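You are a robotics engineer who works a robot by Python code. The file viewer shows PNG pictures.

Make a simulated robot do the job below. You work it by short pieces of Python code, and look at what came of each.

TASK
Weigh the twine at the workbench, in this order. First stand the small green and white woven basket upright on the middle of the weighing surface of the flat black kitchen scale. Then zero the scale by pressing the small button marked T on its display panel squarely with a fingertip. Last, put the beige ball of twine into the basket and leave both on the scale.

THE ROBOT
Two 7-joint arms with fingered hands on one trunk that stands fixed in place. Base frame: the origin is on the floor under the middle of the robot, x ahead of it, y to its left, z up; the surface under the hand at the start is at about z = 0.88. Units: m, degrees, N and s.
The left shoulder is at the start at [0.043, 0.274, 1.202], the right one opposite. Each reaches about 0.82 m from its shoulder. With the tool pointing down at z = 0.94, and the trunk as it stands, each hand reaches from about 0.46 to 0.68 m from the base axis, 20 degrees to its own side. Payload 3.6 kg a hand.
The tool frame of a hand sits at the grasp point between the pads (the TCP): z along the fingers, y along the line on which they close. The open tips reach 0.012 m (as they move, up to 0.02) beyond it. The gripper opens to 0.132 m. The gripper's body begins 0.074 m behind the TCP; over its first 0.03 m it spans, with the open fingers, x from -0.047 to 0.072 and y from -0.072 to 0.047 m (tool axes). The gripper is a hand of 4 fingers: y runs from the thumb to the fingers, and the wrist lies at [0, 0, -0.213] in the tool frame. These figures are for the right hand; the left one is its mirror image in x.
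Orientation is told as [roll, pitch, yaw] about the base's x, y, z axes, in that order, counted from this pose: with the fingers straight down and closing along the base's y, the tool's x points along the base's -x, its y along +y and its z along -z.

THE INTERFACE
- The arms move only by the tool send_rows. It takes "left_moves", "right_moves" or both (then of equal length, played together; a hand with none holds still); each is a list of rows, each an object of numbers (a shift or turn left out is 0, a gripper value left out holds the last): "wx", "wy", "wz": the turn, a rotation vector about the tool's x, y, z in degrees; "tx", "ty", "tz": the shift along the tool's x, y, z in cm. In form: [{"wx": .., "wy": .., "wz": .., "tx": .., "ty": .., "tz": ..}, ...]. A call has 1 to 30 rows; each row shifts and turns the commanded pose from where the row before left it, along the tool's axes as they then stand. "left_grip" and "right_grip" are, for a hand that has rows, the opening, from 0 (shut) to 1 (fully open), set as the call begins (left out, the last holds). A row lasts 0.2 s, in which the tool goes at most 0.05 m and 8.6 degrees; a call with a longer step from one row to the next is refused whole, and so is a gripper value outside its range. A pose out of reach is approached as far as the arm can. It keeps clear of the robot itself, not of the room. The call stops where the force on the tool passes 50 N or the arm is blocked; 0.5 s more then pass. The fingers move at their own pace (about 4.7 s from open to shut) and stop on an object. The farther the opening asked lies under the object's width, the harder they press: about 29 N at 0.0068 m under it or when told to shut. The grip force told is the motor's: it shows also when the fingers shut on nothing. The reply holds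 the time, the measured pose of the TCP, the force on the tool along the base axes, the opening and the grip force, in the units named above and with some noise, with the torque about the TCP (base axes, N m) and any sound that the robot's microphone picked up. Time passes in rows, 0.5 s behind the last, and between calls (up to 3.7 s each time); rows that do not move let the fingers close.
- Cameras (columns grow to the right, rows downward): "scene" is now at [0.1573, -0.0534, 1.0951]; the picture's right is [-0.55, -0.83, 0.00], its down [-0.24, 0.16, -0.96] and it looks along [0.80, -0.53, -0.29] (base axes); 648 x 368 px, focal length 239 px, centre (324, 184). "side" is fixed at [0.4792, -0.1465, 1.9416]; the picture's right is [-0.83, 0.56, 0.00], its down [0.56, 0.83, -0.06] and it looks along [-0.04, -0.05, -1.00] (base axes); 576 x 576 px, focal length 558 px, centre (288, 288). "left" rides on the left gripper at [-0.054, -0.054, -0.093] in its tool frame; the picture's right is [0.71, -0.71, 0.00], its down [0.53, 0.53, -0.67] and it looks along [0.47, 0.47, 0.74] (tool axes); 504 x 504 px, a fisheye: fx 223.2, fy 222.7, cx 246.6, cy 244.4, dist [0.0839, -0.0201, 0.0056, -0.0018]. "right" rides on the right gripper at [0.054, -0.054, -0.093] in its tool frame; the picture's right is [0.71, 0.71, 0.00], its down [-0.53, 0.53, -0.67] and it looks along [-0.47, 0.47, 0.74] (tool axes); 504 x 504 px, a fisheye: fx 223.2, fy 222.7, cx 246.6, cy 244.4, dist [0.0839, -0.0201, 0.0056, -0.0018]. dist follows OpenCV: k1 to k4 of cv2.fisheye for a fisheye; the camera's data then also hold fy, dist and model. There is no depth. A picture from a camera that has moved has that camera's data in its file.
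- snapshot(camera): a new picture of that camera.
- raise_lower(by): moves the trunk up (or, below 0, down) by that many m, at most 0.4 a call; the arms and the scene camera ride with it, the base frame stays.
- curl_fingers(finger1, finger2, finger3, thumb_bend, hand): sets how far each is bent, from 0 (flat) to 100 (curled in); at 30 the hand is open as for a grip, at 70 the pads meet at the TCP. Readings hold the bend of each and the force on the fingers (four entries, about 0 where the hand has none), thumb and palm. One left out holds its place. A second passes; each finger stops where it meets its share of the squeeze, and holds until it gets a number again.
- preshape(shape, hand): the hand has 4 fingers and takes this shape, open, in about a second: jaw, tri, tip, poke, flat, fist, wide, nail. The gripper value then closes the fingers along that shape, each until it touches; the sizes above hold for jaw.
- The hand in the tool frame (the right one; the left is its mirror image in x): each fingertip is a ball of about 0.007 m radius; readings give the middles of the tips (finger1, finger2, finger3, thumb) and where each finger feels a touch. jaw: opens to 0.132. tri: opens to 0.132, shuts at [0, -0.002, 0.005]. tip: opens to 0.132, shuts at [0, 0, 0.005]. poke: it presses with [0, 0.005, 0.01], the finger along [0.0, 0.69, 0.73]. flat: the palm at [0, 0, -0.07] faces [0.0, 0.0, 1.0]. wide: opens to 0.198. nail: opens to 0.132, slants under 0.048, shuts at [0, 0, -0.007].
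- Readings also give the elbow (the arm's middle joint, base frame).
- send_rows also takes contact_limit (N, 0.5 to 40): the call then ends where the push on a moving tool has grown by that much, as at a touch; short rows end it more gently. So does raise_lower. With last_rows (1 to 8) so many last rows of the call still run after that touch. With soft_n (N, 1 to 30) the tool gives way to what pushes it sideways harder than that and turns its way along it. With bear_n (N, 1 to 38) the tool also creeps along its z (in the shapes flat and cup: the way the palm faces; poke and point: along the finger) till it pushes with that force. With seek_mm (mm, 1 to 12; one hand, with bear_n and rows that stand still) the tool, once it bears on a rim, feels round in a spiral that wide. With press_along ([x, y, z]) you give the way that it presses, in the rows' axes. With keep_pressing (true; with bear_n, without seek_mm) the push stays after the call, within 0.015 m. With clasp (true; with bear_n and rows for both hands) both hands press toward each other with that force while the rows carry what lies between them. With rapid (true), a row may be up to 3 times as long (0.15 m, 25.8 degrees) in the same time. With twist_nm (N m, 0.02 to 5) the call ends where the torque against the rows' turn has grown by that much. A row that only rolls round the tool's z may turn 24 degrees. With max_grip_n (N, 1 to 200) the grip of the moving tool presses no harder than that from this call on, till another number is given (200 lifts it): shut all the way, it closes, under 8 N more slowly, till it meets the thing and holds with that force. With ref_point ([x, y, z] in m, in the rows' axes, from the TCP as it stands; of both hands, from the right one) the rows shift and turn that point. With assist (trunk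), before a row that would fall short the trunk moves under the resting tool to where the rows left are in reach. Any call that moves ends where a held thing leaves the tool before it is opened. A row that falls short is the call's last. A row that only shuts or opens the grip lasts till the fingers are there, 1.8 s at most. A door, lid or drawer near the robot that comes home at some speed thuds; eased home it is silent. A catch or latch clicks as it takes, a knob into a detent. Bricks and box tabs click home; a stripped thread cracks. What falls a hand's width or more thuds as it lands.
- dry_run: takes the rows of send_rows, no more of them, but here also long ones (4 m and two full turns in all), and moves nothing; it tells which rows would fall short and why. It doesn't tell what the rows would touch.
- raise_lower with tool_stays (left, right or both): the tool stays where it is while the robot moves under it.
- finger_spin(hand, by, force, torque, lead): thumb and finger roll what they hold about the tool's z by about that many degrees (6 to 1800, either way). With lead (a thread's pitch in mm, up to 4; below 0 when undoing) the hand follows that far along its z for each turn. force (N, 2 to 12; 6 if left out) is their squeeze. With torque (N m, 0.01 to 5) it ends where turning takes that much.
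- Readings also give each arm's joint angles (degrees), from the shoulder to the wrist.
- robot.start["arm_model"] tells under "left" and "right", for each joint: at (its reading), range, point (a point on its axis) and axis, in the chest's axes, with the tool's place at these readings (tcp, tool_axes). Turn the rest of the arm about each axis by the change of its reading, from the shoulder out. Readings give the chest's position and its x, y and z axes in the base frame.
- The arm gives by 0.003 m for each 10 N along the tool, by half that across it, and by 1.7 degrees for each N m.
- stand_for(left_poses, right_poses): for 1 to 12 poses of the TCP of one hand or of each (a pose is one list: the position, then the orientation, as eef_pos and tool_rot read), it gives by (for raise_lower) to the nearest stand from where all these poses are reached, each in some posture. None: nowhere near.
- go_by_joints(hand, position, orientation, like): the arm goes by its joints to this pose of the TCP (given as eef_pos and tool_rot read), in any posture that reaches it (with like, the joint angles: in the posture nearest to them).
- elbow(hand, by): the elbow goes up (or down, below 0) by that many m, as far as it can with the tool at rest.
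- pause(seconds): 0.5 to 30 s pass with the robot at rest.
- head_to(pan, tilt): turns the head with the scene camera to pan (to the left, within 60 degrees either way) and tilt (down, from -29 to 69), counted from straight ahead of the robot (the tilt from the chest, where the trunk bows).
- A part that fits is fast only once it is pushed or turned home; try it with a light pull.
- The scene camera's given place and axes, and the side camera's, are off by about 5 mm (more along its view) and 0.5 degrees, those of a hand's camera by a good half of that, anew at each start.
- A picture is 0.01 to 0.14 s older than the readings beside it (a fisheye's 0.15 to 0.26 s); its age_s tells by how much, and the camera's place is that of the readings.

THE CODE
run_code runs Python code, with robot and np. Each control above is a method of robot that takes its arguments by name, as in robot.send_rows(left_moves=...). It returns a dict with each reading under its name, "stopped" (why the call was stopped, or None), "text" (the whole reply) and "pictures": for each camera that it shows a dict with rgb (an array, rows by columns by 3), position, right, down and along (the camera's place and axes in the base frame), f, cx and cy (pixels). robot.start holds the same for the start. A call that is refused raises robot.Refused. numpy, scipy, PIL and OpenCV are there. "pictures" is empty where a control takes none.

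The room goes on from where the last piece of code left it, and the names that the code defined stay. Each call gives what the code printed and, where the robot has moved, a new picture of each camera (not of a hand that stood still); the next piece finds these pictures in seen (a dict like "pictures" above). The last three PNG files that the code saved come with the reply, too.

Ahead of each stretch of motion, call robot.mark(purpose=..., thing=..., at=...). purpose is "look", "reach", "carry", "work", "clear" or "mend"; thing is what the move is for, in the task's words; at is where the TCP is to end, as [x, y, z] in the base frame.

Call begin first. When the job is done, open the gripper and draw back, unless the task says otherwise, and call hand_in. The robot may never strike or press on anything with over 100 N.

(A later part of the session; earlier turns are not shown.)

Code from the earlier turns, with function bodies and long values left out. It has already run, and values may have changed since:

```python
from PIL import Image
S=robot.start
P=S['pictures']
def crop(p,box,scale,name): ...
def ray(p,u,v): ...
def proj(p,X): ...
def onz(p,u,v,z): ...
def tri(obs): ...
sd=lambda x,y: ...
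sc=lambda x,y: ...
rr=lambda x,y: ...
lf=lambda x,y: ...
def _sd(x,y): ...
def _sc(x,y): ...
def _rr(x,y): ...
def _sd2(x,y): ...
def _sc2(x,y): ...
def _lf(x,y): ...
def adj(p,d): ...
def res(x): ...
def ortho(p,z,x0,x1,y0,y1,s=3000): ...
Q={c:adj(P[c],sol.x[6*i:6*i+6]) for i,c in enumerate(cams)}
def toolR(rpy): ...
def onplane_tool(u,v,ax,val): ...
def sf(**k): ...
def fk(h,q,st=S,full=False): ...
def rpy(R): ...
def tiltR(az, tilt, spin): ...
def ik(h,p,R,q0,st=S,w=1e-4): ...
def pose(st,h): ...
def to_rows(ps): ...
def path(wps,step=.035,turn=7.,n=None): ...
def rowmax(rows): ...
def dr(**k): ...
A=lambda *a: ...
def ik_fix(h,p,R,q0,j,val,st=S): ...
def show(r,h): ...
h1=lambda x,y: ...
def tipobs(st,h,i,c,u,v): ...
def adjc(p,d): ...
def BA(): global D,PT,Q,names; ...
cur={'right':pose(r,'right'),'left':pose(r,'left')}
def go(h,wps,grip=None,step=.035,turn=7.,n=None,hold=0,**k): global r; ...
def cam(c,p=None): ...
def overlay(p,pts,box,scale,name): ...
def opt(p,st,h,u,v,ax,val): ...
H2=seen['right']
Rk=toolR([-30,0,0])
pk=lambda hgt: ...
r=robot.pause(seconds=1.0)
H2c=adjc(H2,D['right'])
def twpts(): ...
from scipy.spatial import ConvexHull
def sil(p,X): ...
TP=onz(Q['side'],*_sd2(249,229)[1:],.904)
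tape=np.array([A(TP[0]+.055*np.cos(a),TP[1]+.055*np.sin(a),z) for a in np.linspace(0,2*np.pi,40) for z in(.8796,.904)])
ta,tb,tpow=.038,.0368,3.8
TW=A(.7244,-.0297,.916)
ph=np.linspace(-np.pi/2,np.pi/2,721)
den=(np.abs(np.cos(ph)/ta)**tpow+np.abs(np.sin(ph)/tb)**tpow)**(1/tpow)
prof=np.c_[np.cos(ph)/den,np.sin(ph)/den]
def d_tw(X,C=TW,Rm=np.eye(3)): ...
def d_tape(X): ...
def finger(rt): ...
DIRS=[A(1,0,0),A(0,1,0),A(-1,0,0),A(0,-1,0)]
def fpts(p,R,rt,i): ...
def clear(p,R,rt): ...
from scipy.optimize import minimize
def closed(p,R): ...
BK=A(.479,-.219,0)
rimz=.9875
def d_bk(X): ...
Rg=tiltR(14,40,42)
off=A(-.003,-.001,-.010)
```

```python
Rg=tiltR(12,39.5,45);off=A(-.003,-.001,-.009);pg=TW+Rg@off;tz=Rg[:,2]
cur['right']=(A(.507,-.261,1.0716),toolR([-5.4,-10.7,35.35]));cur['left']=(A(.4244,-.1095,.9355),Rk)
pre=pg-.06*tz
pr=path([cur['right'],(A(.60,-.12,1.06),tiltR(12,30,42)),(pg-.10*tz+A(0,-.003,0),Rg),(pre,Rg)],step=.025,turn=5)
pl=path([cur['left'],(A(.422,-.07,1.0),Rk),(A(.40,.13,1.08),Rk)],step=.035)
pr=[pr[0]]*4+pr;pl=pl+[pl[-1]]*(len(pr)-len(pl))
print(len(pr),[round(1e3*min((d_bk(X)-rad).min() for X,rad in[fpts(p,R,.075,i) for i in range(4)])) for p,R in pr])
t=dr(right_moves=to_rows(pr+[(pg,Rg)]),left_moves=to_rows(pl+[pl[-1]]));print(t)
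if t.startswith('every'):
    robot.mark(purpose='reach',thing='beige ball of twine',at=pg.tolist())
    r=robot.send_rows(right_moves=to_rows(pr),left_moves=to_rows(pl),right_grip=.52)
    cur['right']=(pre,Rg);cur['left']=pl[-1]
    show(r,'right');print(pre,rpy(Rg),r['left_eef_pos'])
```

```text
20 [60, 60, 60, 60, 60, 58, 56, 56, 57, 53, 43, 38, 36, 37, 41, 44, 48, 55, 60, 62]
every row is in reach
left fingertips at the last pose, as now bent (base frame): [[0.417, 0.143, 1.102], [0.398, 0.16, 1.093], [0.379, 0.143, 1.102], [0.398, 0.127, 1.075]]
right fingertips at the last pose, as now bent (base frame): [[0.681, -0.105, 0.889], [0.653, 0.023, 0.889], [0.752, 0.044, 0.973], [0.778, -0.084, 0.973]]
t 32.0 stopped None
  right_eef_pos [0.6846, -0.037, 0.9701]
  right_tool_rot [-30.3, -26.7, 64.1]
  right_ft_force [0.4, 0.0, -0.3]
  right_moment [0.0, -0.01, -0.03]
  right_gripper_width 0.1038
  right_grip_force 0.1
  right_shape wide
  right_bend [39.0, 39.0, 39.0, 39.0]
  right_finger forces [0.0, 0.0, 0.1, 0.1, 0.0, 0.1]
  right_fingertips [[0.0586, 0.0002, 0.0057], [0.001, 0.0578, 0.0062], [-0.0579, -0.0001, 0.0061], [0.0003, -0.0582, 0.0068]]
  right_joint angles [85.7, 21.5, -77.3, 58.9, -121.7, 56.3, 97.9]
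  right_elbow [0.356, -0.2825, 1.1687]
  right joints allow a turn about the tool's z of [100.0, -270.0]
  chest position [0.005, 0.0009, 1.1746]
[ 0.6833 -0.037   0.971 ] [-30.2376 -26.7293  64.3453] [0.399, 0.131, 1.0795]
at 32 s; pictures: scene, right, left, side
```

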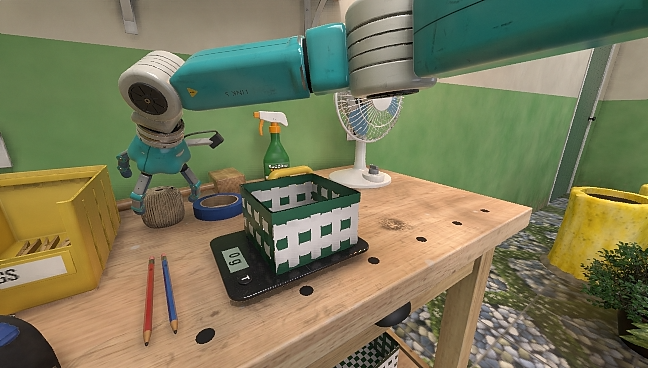

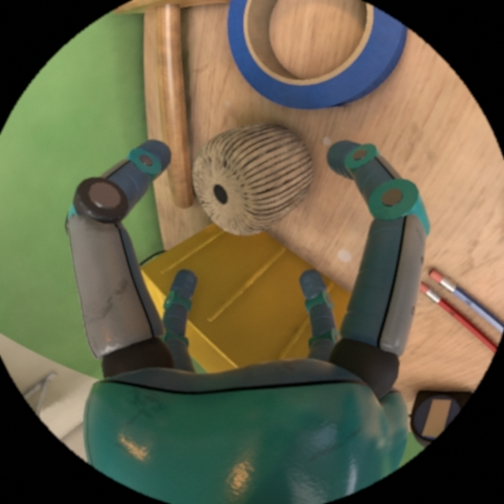

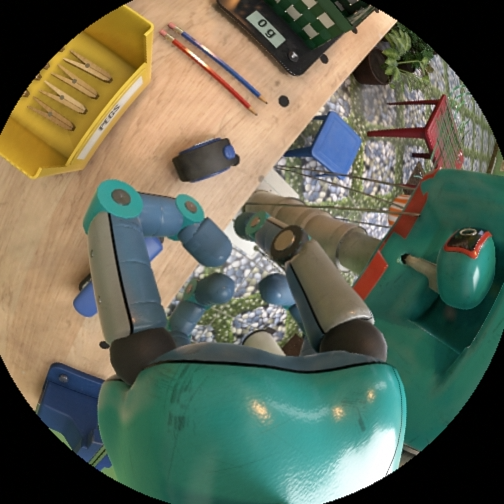

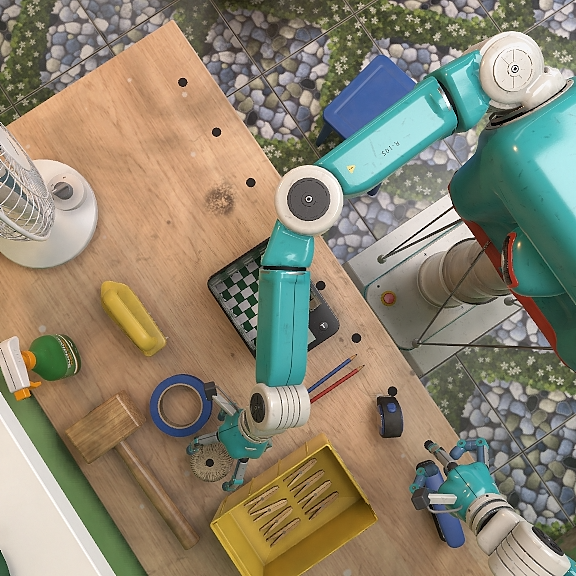

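```python
H3=cam('right')
print('PIP',opt(H3,r,'right',393,198,1,-.011),'DIP',opt(H3,r,'right',358,155,1,-.009))
print('th PIP',opt(H3,r,'right',103,193,0,.014),'DIP',opt(H3,r,'right',146,160,0,.009))
print('open PIP',opt(Q['right'],S,'right',387,199,1,-.011),'DIP',opt(Q['right'],S,'right',375,146,1,-.009))
print(tri([(Q['side'],*_sd2(398,514)[1:]),(Q['scene'],*_sc2(415,239)[1:]),(H3,220,193.5)]),onz(H3,220,193.5,.952))
p,R=pose(r,'right');tips=[p+R@t for t in r['right_fingertips']]
overlay(H3,sil(H3,twpts())+sil(H3,tape)+tips+[A(.7244,-.0297,.952)],(60,40,440,370),3,'a.png')
overlay(cam('scene'),tips,(95,120,255,240),7,'b.png')
overlay(cam('side'),tips,(160,385,290,515),8,'c.png')
```

```text
PIP [ 0.0593 -0.011  -0.0458] DIP [ 0.0615 -0.009  -0.0164]
th PIP [ 0.014  -0.0601 -0.0494] DIP [ 0.009  -0.0589 -0.0188]
open PIP [ 0.0603 -0.011  -0.044 ] DIP [ 0.0699 -0.009  -0.0182]
(array([ 0.7248, -0.0299,  0.9515]), [0.0003, 0.0006, 0.0007]) [ 0.7234 -0.0312  0.952 ]
at 32 s; pictures: a.png, b.png, c.png
```

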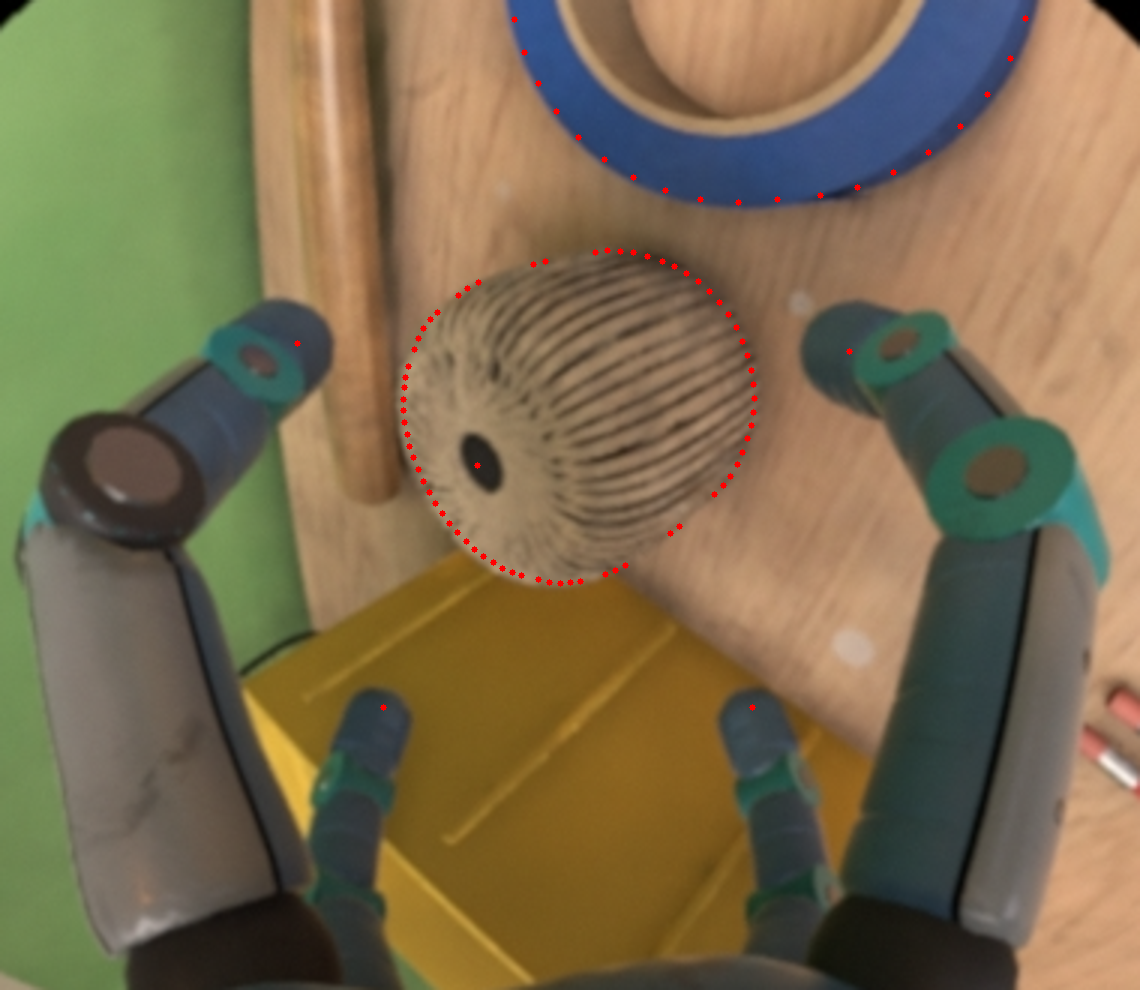

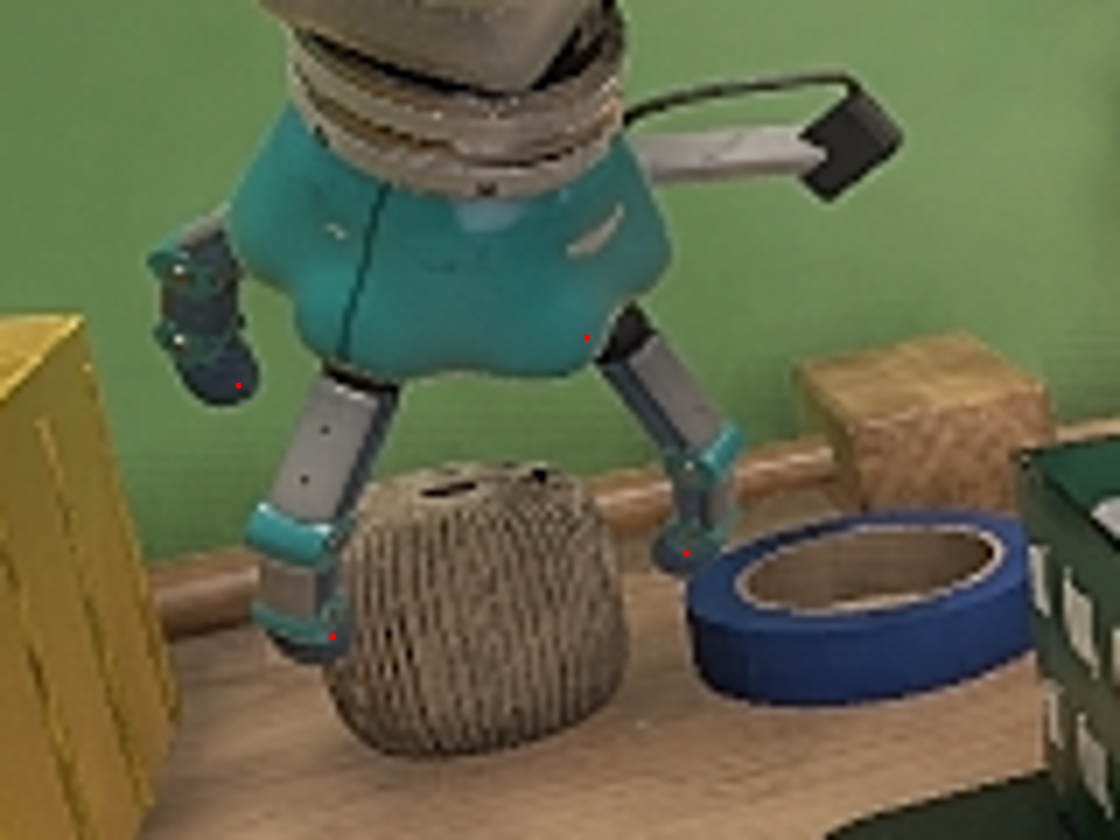

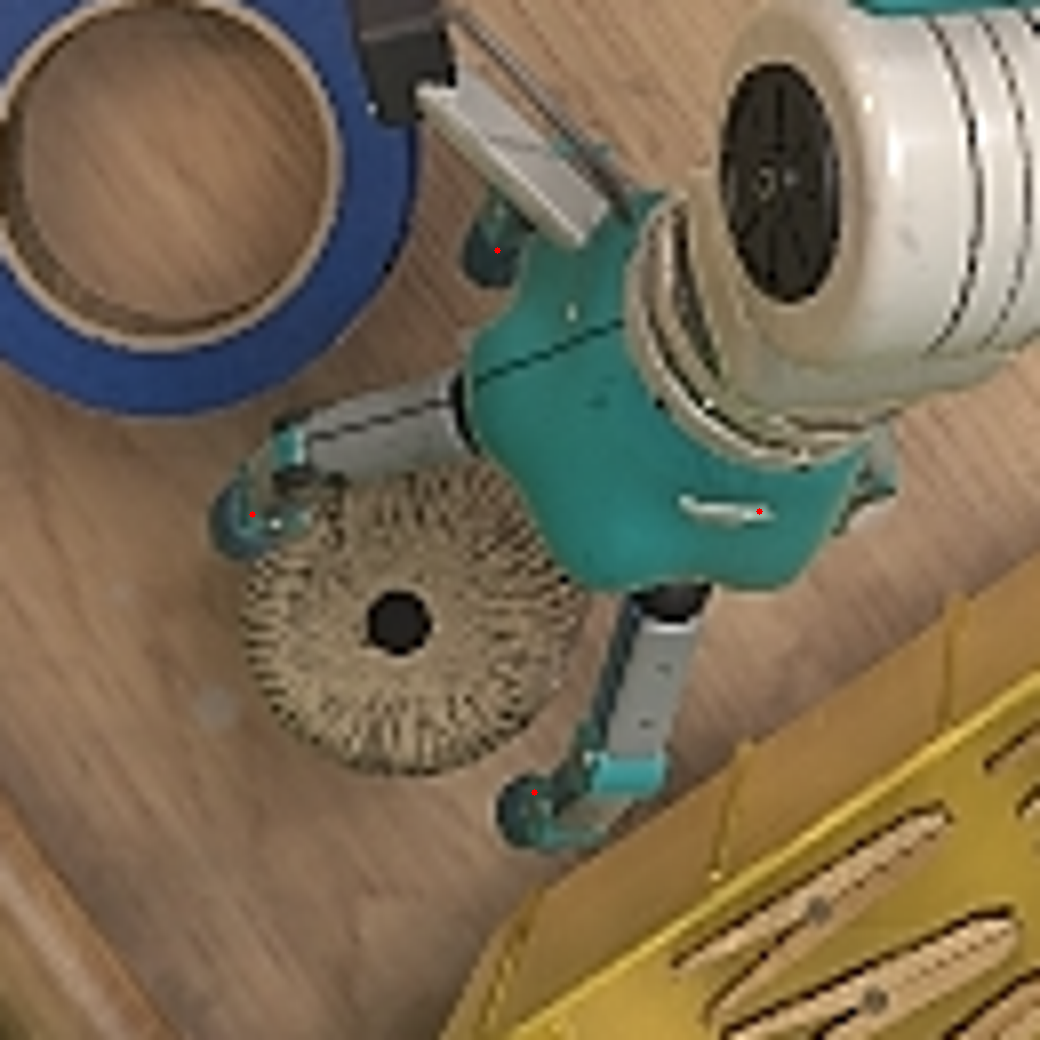

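```python
def finger(rt):
    k=[.007,.058,.073]
    J=np.array([[.035,-.085],[np.interp(rt,k,[.042,.059,.060]),-.047],[np.interp(rt,k,[.022,.0605,.070]),-.018],[rt,.006]]);rad=[.011,.010,.008,.0075]
    u=np.linspace(0,3,19);return np.c_[np.interp(u,range(4),J[:,0]),np.interp(u,range(4),J[:,1])],np.interp(u,range(4),rad)
off=A(-.002,-.0012,-.006);pg=TW+Rg@off
print(pg,[(clear(pg-d*tz,Rg,.058)*1e3).round(1) for d in(.02,.01,0)],closed(pg,Rg))
cur['right']=(A(.684,-.037,.9705),Rg)
t=dr(right_moves=to_rows(path([cur['right'],(pg,Rg)],.01)));print(t)
if t.startswith('every') and clear(pg,Rg,.058).min()>.002:
    robot.mark(purpose='reach',thing='beige ball of twine',at=pg.tolist())
    go('right',[(pg,Rg)],step=.01,contact_limit=4)
    show(r,'right')
    if not r['stopped'] and max(r['right_finger forces'])<.8:
        r=robot.send_rows(right_moves=[{}],right_grip=0,max_grip_n=8)
        show(r,'right')
```

```text
[ 0.7223 -0.0296  0.9221] [array([13.3, 14.1, 11.7, 10.9, 19.7,  7.6, 24.2]), array([ 9.3, 10.1,  9.7,  8.9, 12. ,  5.8, 22.9]), array([ 6.5,  7.4, 10. ,  9.2,  4.3,  4.8, 21.6])] [(0.051, 18, 12, 0.895), (0.05, 18, 12, 0.895), (0.0475, 18, -12, 0.939), (0.048, 18, -12, 0.939)]
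every row is in reach
right fingertips at the last pose, as now bent (base frame): [[0.704, -0.076, 0.892], [0.687, 0.004, 0.892], [0.749, 0.018, 0.944], [0.766, -0.063, 0.944]]
t 35.1 stopped None
  right_eef_pos [0.7231, -0.0305, 0.9211]
  right_tool_rot [-30.3, -26.7, 64.2]
  right_ft_force [0.8, 0.7, 0.1]
  right_moment [-0.03, -0.02, 0.01]
  right_gripper_width 0.1038
  right_grip_force 0.1
  right_shape wide
  right_bend [39.0, 39.0, 39.0, 39.0]
  right_finger forces [0.1, 0.0, 0.1, 0.0, 0.0, 0.1]
  right_fingertips [[0.0586, 0.0002, 0.0057], [0.001, 0.0578, 0.0062], [-0.0579, -0.0001, 0.0061], [0.0003, -0.0582, 0.0068]]
  right_joint angles [83.8, 6.8, -75.3, 28.1, -115.8, 45.9, 80.3]
  right_elbow [0.3407, -0.2047, 1.137]
  right joints allow a turn about the tool's z of [90.0, -250.0]
  chest position [0.005, 0.0011, 1.1746]
t 37.6 stopped None
  right_eef_pos [0.7231, -0.0307, 0.9213]
  right_tool_rot [-30.3, -26.7, 64.1]
  right_ft_force [-0.1, 0.6, -0.1]
  right_mean force [-0.15, 0.04, -0.09]
  right_moment [-0.01, 0.04, -0.02]
  right_gripper_width 0.0724
  right_grip_force 8.3
  right_shape wide
  right_bend [46.0, 46.0, 49.0, 49.0]
  right_finger forces [6.3, 5.6, 6.2, 0.1, 5.6, 0.1]
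  right_fingertips [[0.0462, -0.0001, 0.0046], [0.0006, 0.0456, 0.0059], [-0.0406, 0.0006, 0.0054], [0.0004, -0.0425, 0.0049]]
  right_touch [[0.0424, 0.0003, 0.0068], [0.0005, 0.0424, 0.0056], [-0.037, -0.0013, 0.0041], [-0.0008, -0.0383, 0.0011]]
  right_joint angles [83.8, 6.8, -75.3, 28.2, -115.8, 45.9, 80.4]
  right_elbow [0.3407, -0.2047, 1.137]
  right joints allow a turn about the tool's z of [90.0, -250.0]
  chest position [0.005, 0.001, 1.1746]
at 38 s; pictures: scene, right, side
```

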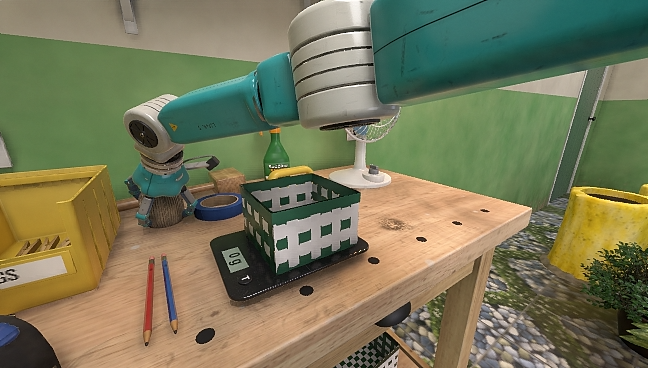

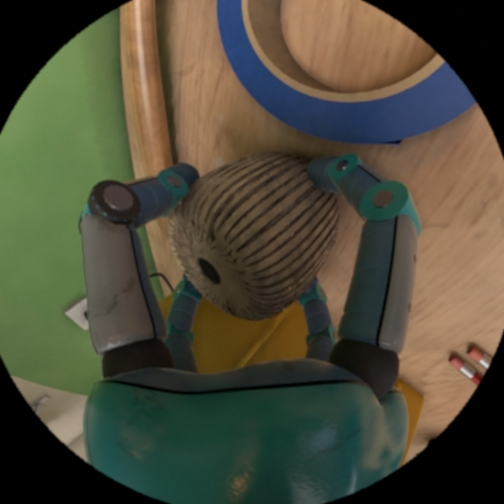

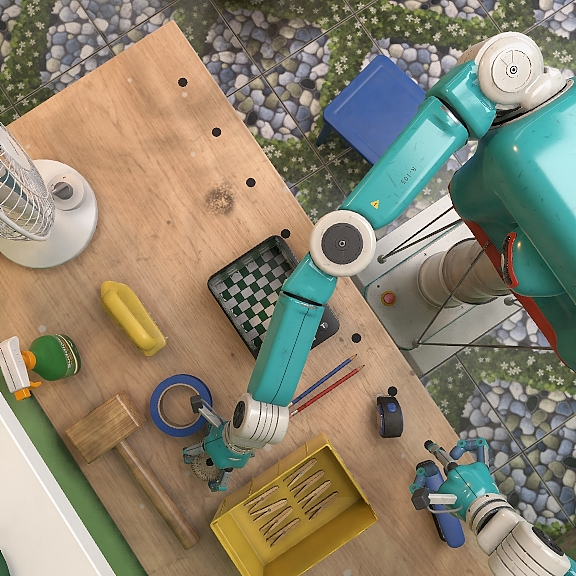

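```python
pa,Ra=pose(r,'right');offa=Ra.T@(pa-TW);print(offa)
print('rim',[onz(H2c,u,v,rimz) for u,v in[(212,136.5),(398,125),(371,260),(245,258)]])
def place(tilt,fw,az=0,spin=45):
    R=tiltR(az,tilt,spin);Rm=R@Ra.T
    low=-((twpts()-TW)@Rm.T)[:,2].min()
    C=BK+A(fw,0,.901+low);return C+R@offa,R
def bkclear(p,R,rt):
    Rm=R@Ra.T;C=p-R@offa
    body=p+np.array([[.047*np.cos(a),.047*np.sin(a),z] for a in np.linspace(0,6.28,24) for z in(-.074,-.09,-.11)])@R.T
    return np.round(1e3*np.r_[[(d_bk(X)-rad).min() for X,rad in[fpts(p,R,rt,i) for i in range(4)]],d_bk(body).min(),d_bk((p+R@A(.058,-.058,-.1))[None])-.022,d_bk(C+(twpts()-TW)@Rm.T).min()])
for tilt in(15,20,23,26):
    for fw in(.004,.008,.012):
        p,R=place(tilt,fw);print(tilt,fw,p,bkclear(p,R,.053))
p,R=place(23,.010)
for d in(.01,.02,.04,.06,.08,.1): print(d,bkclear(p+A(-d*.1,0,d),R,.053),bkclear(p+A(-d*.2,0,d),R,.053))
```

```text
[-0.0011 -0.0021 -0.005 ]
rim [array([ 0.5475, -0.2903,  0.9875]), array([ 0.4102, -0.2919,  0.9875]), array([ 0.4077, -0.1519,  0.9875]), array([ 0.5475, -0.1502,  0.9875])]
15 0.004 [ 0.4839 -0.2197  0.9483] [10. 10. 16. 16. 21. 36. 19.]
15 0.008 [ 0.4879 -0.2197  0.9483] [14. 14. 12. 12. 23. 36. 15.]
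15 0.012 [ 0.4919 -0.2197  0.9483] [15. 16.  8.  8. 25. 36. 11.]
20 0.004 [ 0.4834 -0.2197  0.9475] [ 6.  6. 17. 16. 14. 33. 20.]
20 0.008 [ 0.4874 -0.2197  0.9475] [10. 10. 13. 13. 14. 33. 16.]
20 0.012 [ 0.4914 -0.2197  0.9475] [14. 14.  9.  9. 16. 33. 12.]
23 0.004 [ 0.4831 -0.2197  0.9469] [ 4.  4. 18. 16.  9. 31. 21.]
23 0.008 [ 0.4871 -0.2197  0.9469] [ 8.  8. 14. 14.  9. 31. 17.]
23 0.012 [ 0.4911 -0.2197  0.9469] [12. 12. 10. 10. 11. 31. 13.]
26 0.004 [ 0.4828 -0.2197  0.9461] [ 2.  2. 18. 16.  4. 28. 21.]
26 0.008 [ 0.4868 -0.2197  0.9461] [ 5.  5. 14. 14.  4. 28. 17.]
26 0.012 [ 0.4908 -0.2197  0.9461] [ 9.  9. 10. 10.  5. 28. 13.]
0.01 [ 9.  9. 13. 13. 19. 40. 16.] [ 8.  8. 14. 14. 19. 40. 17.]
0.02 [10. 10. 14. 14. 29. 50. 17.] [ 8.  8. 16. 16. 29. 50. 19.]
0.04 [17. 17. 17. 17. 49. 70. 19.] [14. 14. 21. 21. 49. 70. 23.]
0.06 [20. 21. 30. 30. 69. 90. 26.] [20. 20. 33. 32. 69. 90. 23.]
0.08 [ 26.  27.  48.  48.  89. 110.  32.] [ 26.  26.  49.  48.  89. 110.  25.]
0.1 [ 41.  41.  67.  66. 109. 130.  42.] [ 38.  38.  67.  66. 110. 130.  36.]
at 38 s; pictures: none, as the robot has not moved
```

```python
BK=A(.4785,-.220,0);pp,Rp=place(22,.009)
cur['right']=(A(.7229,-.0303,.9214),toolR([-30.3,-26.7,64.2]))
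wp=[(A(.712,-.032,.975),Rg),(A(.645,-.085,1.055),tiltR(9,35,45)),(A(.52,-.195,1.068),tiltR(2,25,45)),(A(.484,-.2195,1.035),Rp),(A(.483,-.2205,1.01),Rp)]
ps=path([cur['right']]+wp,.024)
print(pp,[bkclear(p,R,.046).min() for p,R in ps])
t=dr(right_moves=to_rows(ps+[(pp,Rp)]));print(t)
if t.startswith('every') and min(bkclear(p,R,.046).min() for p,R in ps)>=12:
    robot.mark(purpose='carry',thing='beige ball of twine',at=pp.tolist())
    go('right',wp,step=.024,hold=2)
    show(r,'right')
```

```text
[ 0.4877 -0.2207  0.9471] [np.float64(78.0), np.float64(77.0), np.float64(76.0), np.float64(83.0), np.float64(87.0), np.float64(90.0), np.float64(86.0), np.float64(85.0), np.float64(74.0), np.float64(63.0), np.float64(53.0), np.float64(45.0), np.float64(40.0), np.float64(38.0), np.float64(36.0), np.float64(35.0), np.float64(36.0), np.float64(35.0), np.float64(33.0), np.float64(28.0), np.float64(26.0)]
every row is in reach
right fingertips at the last pose, as now bent (base frame): [[0.46, -0.254, 0.932], [0.459, -0.189, 0.932], [0.516, -0.192, 0.955], [0.517, -0.251, 0.955]]
t 42.5 stopped None
  right_eef_pos [0.4824, -0.2192, 1.0125]
  right_tool_rot [-16.1, -15.3, 47.4]
  right_ft_force [0.6, 0.5, -1.1]
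  right_mean force [-0.04, 0.34, -1.1]
  right_moment [0.01, 0.05, 0.02]
  right_gripper_width 0.0723
  right_grip_force 7.6
  right_shape wide
  right_bend [46.0, 46.0, 49.0, 49.0]
  right_finger forces [6.3, 6.0, 6.4, 0.0, 5.5, 0.0]
  right_fingertips [[0.0462, -0.0001, 0.0046], [0.0006, 0.0456, 0.0059], [-0.0406, 0.0006, 0.0054], [0.0004, -0.0425, 0.0049]]
  right_touch [[0.0424, 0.0017, 0.0071], [0.0014, 0.0419, 0.006], [-0.0373, -0.0009, 0.0047], [-0.001, -0.0382, 0.0018]]
  right_joint angles [83.0, 63.7, -73.3, 117.2, -105.5, 79.2, 118.2]
  right_elbow [0.2773, -0.4792, 1.2285]
  right joints allow a turn about the tool's z of [70.0, -290.0]
  chest position [0.005, 0.0009, 1.1745]
at 42 s; pictures: scene, right, side
```

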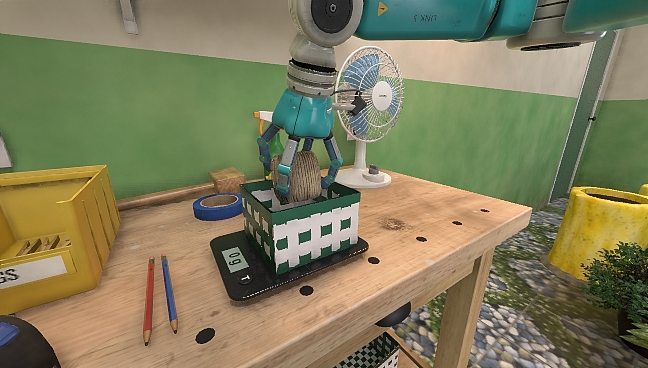

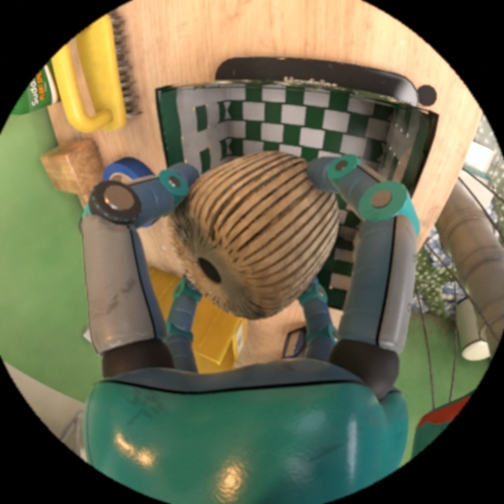

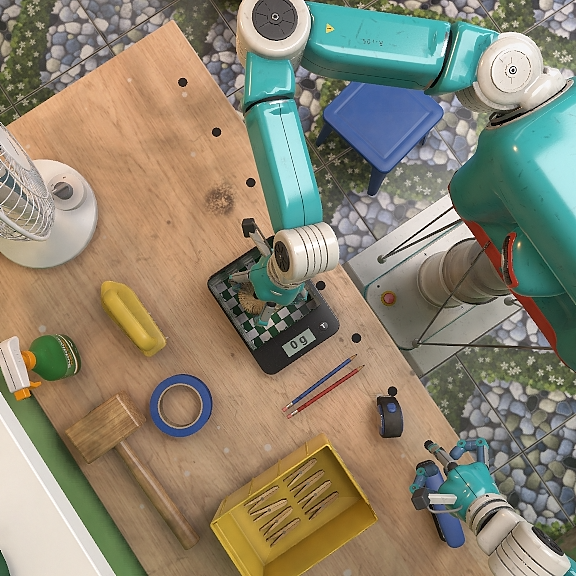

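```python
cur['right']=(A(.4826,-.2196,1.012),Rp)
pp,Rp2=place(21,.0085)
ps=path([cur['right'],(pp+A(0,0,.008),Rp2)],n=8)
ps+=[(pp+A(0,0,.008-.002*i),Rp2) for i in range(1,10)]
robot.mark(purpose='carry',thing='beige ball of twine',at=pp.tolist())
r=robot.send_rows(right_moves=to_rows(ps),contact_limit=2.0)
cur['right']=pose(r,'right');show(r,'right');print(bkclear(*cur['right'],.053))
```

```text
t 46.8 stopped stopped in row 15 (right hand): the force on the tool changed by as much as was asked; the commanded pose now lies on the row's line, as far along as the tool got
  right_eef_pos [0.4881, -0.2212, 0.9468]
  right_tool_rot [-15.0, -15.0, 47.1]
  right_ft_force [-0.5, -0.8, -0.8]
  right_moment [0.0, 0.01, -0.02]
  right_gripper_width 0.0722
  right_grip_force 8.3
  right_shape wide
  right_bend [46.0, 46.0, 49.0, 49.0]
  right_finger forces [6.6, 5.1, 6.2, 0.0, 5.6, 0.1]
  right_fingertips [[0.0462, -0.0001, 0.0046], [0.0006, 0.0456, 0.0059], [-0.0406, 0.0006, 0.0054], [-0.0005, -0.0405, 0.005]]
  right_touch [[0.0422, 0.0013, 0.0071], [0.0003, 0.0422, 0.0066], [-0.0369, -0.0006, 0.0041], [-0.0009, -0.0386, 0.0017]]
  right_joint angles [75.9, 60.7, -76.2, 114.6, -113.1, 74.3, 118.8]
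  right_elbow [0.2852, -0.4782, 1.1906]
  right joints allow a turn about the tool's z of [80.0, -300.0]
  chest position [0.0048, 0.001, 1.1745]
[11. 11. 12. 12. 13. 31. 15.]
at 47 s; pictures: scene, right, side
```

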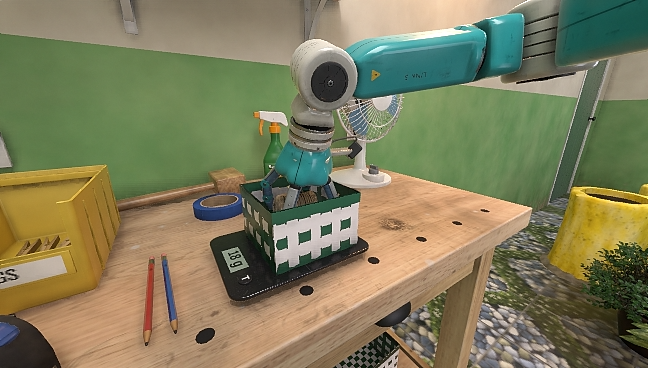

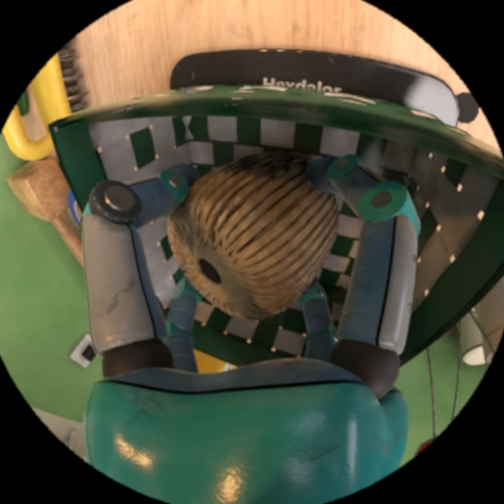

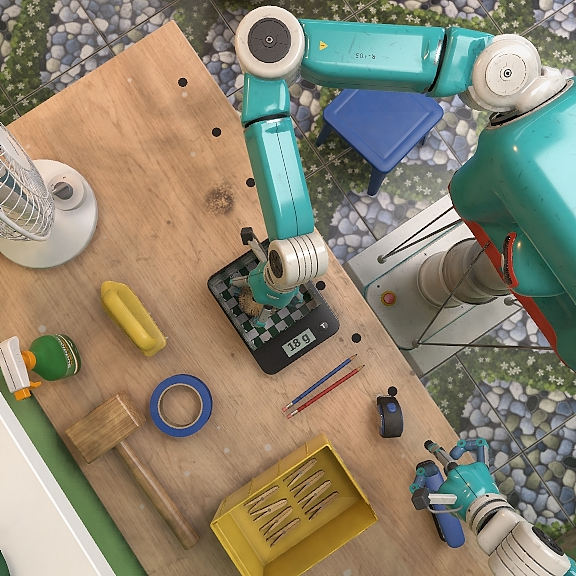

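```python
print(bkclear(*cur['right'],.058))
robot.mark(purpose='clear',thing='beige ball of twine',at=[.455,-.23,1.10])
r=robot.send_rows(right_moves=[{}],right_grip=.52)
show(r,'right')
```

```text
[10. 10.  9.  8. 13. 31. 15.]
t 48.2 stopped None
  right_eef_pos [0.4877, -0.2213, 0.9467]
  right_tool_rot [-15.0, -15.0, 47.1]
  right_ft_force [-0.2, -0.7, -0.1]
  right_mean force [-0.1, 0.04, -0.45]
  right_moment [-0.02, 0.0, 0.0]
  right_gripper_width 0.1033
  right_grip_force 0.1
  right_shape wide
  right_bend [39.0, 39.0, 39.0, 39.0]
  right_finger forces [0.0, 0.0, 0.1, 0.1, 0.1, 0.0]
  right_fingertips [[0.0588, 0.0009, 0.0056], [-0.0001, 0.0591, 0.0064], [-0.0585, -0.0002, 0.0059], [-0.0004, -0.057, 0.0052]]
  right_joint angles [75.9, 60.7, -76.2, 114.8, -113.1, 74.3, 118.8]
  right_elbow [0.2832, -0.4797, 1.1922]
  right joints allow a turn about the tool's z of [80.0, -300.0]
  chest position [0.0049, 0.001, 1.1745]
at 48 s; pictures: scene, right, side
```

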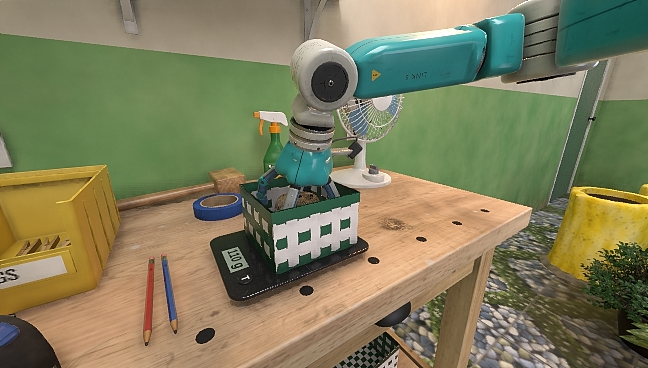

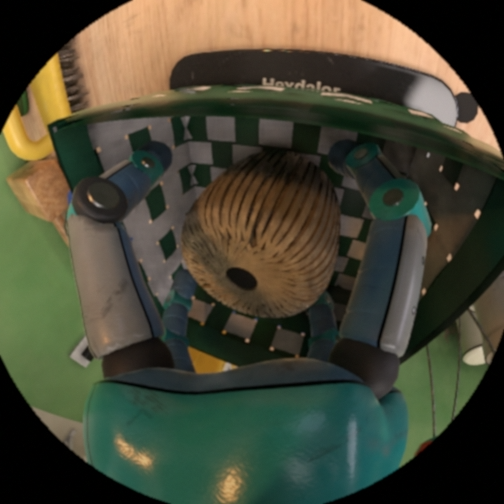

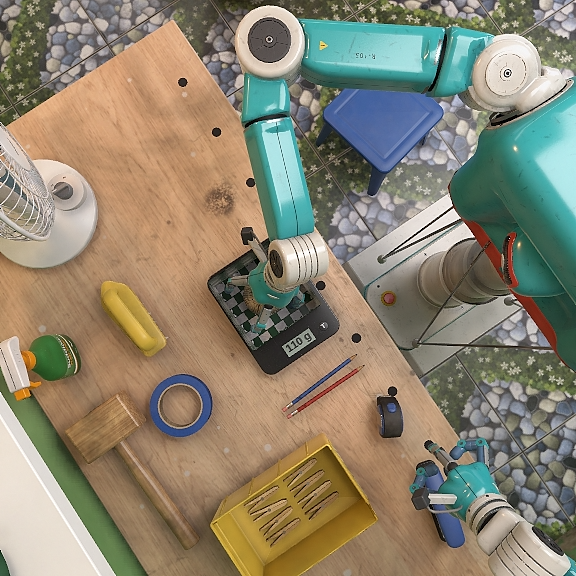

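```python
C2=onz(cam('right'),241,279,.973);C2[2]=.9375;print(C2)
p0,Rr=cur['right']
wp=[(p0+A(-.008,0,.04),Rr),(p0+A(-.012,0,.09),Rr),(A(.46,-.26,1.10),Rr),(A(.44,-.35,1.13),Rr)]
ps=path([cur['right']]+wp,.008)
cl=[(int(bkclear(p,R,.058)[:6].min()),round(1e3*min((d_tw(X,C2)-rad).min() for X,rad in[fpts(p,R,.058,i) for i in range(4)]))) for p,R in ps];print(cl)
t=dr(right_moves=to_rows(path([cur['right']]+wp,.02)));print(t)
if t.startswith('every') and np.min(cl)>=2:
    robot.mark(purpose='clear',thing='beige ball of twine',at=[.44,-.35,1.13])
    go('right',wp,step=.02)
    show(r,'right');print([l for l in r['text'].split('\n') if 'heard' in l])
```

```text
[ 0.4805 -0.2204  0.9375]
[(8, 4), (9, 4), (8, 5), (6, 6), (8, 7), (10, 9), (12, 11), (14, 15), (16, 20), (16, 25), (18, 31), (22, 38), (28, 44), (33, 51), (39, 58), (45, 64), (51, 71), (57, 77), (64, 84), (70, 90), (76, 96), (81, 101), (85, 105), (89, 109), (93, 114), (96, 118), (100, 122), (103, 126), (105, 131), (108, 135), (110, 140), (112, 144), (114, 149), (115, 153), (116, 156), (116, 158)]
every row is in reach
right fingertips at the last pose, as now bent (base frame): [[0.403, -0.391, 1.11], [0.403, -0.308, 1.109], [0.48, -0.309, 1.139], [0.48, -0.391, 1.14]]
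t 51.8 stopped None
  right_eef_pos [0.4389, -0.3504, 1.1313]
  right_tool_rot [-15.0, -14.4, 47.1]
  right_ft_force [-0.5, -0.1, 0.0]
  right_moment [-0.03, -0.01, -0.01]
  right_gripper_width 0.1034
  right_grip_force 0.2
  right_shape wide
  right_bend [39.0, 39.0, 39.0, 39.0]
  right_finger forces [0.0, 0.0, 0.0, 0.0, 0.0, 0.0]
  right_fingertips [[0.0577, 0.0001, 0.005], [0.0001, 0.0579, 0.0061], [-0.0585, -0.0002, 0.0059], [-0.0004, -0.057, 0.0052]]
  right_joint angles [85.7, 90.2, -61.5, 118.9, -84.1, 84.6, 95.1]
  right_elbow [0.1628, -0.5547, 1.2824]
  right joints allow a turn about the tool's z of [70.0, -260.0]
  chest position [0.0051, -0.0008, 1.1736]
[]
at 52 s; pictures: scene, right, side
```

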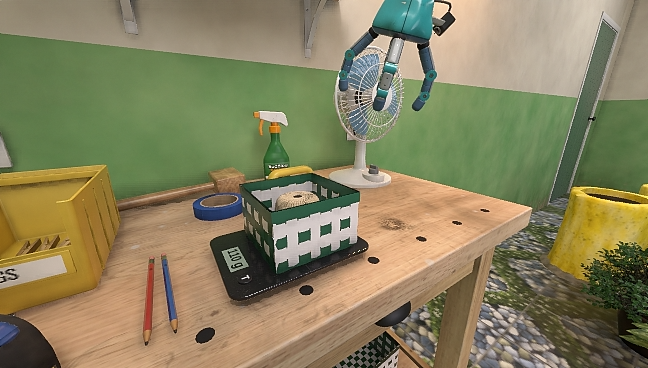

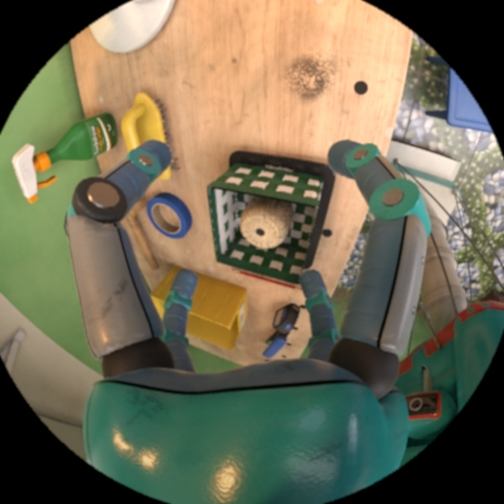

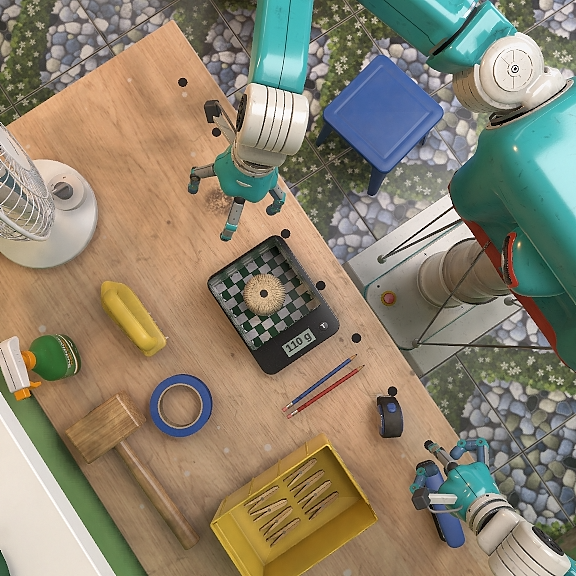

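```python
robot.mark(purpose='clear',thing='button marked T on the scale',at=r['left_eef_pos'])
r=robot.preshape(shape='jaw',hand='left');print(r['stopped'],r['left_gripper_width'])
F=robot.snapshot(camera='side')['pictures']['side'];Fc=cam('side',F)
Image.fromarray(ortho(Fc,.9875,.36,.62,-.35,-.05)).save('a.png')
Image.fromarray(((F['rgb'].astype(int)+P['side']['rgb'])//2).astype('uint8')).resize((1152,1152),Image.BICUBIC).save('b.png')
```

```text
None 0.1306
at 53 s; pictures: scene, left, side, a.png, b.png
```

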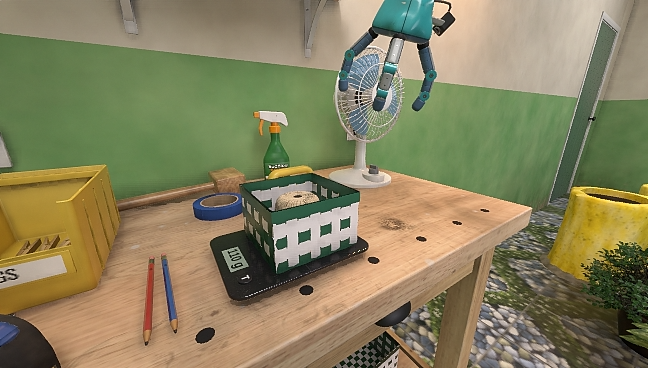

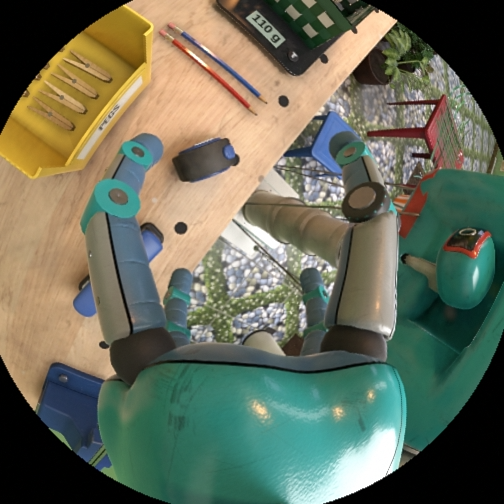

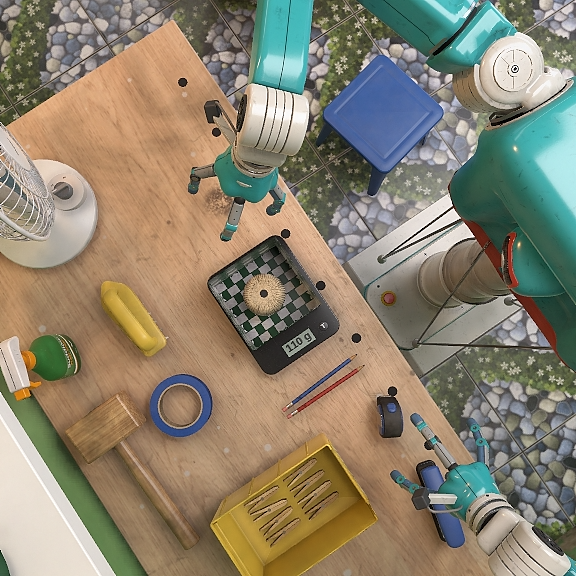

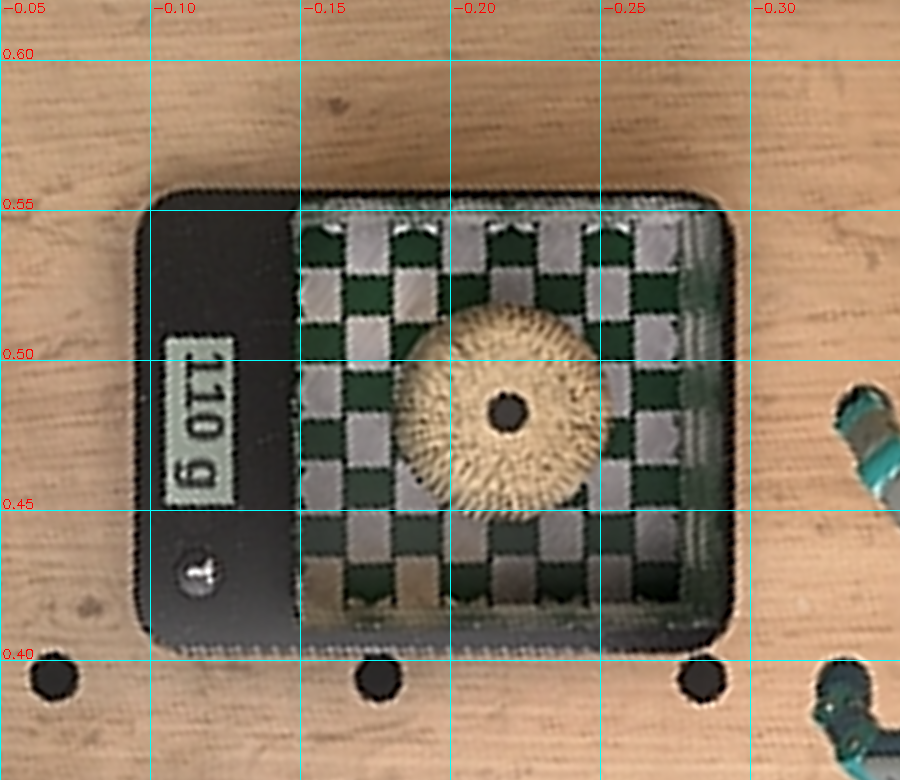

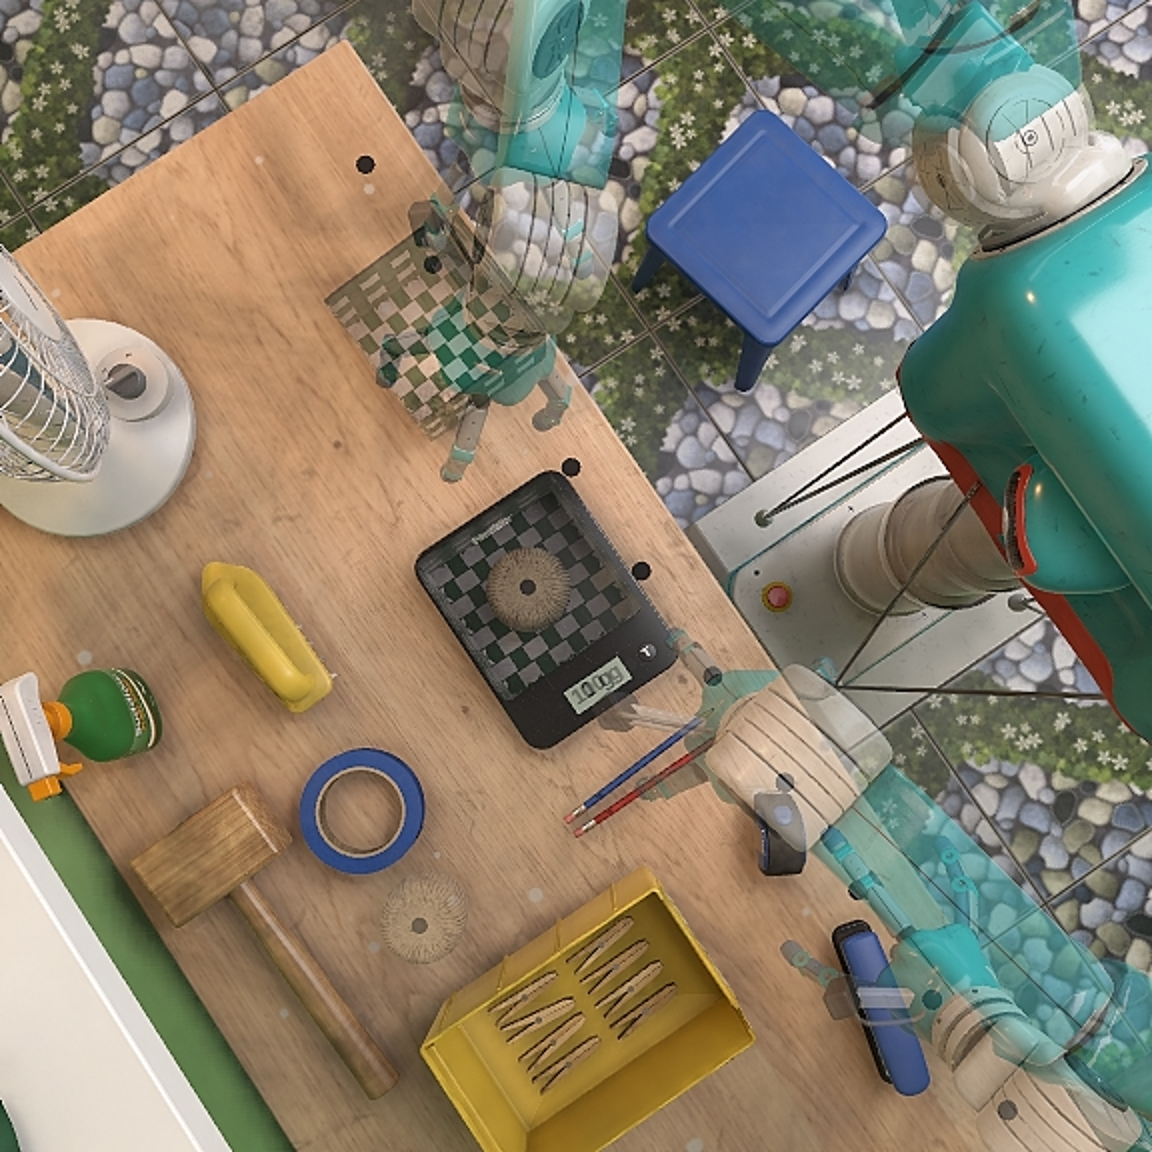

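Request:
hand_in()

```text
Handed in.
```

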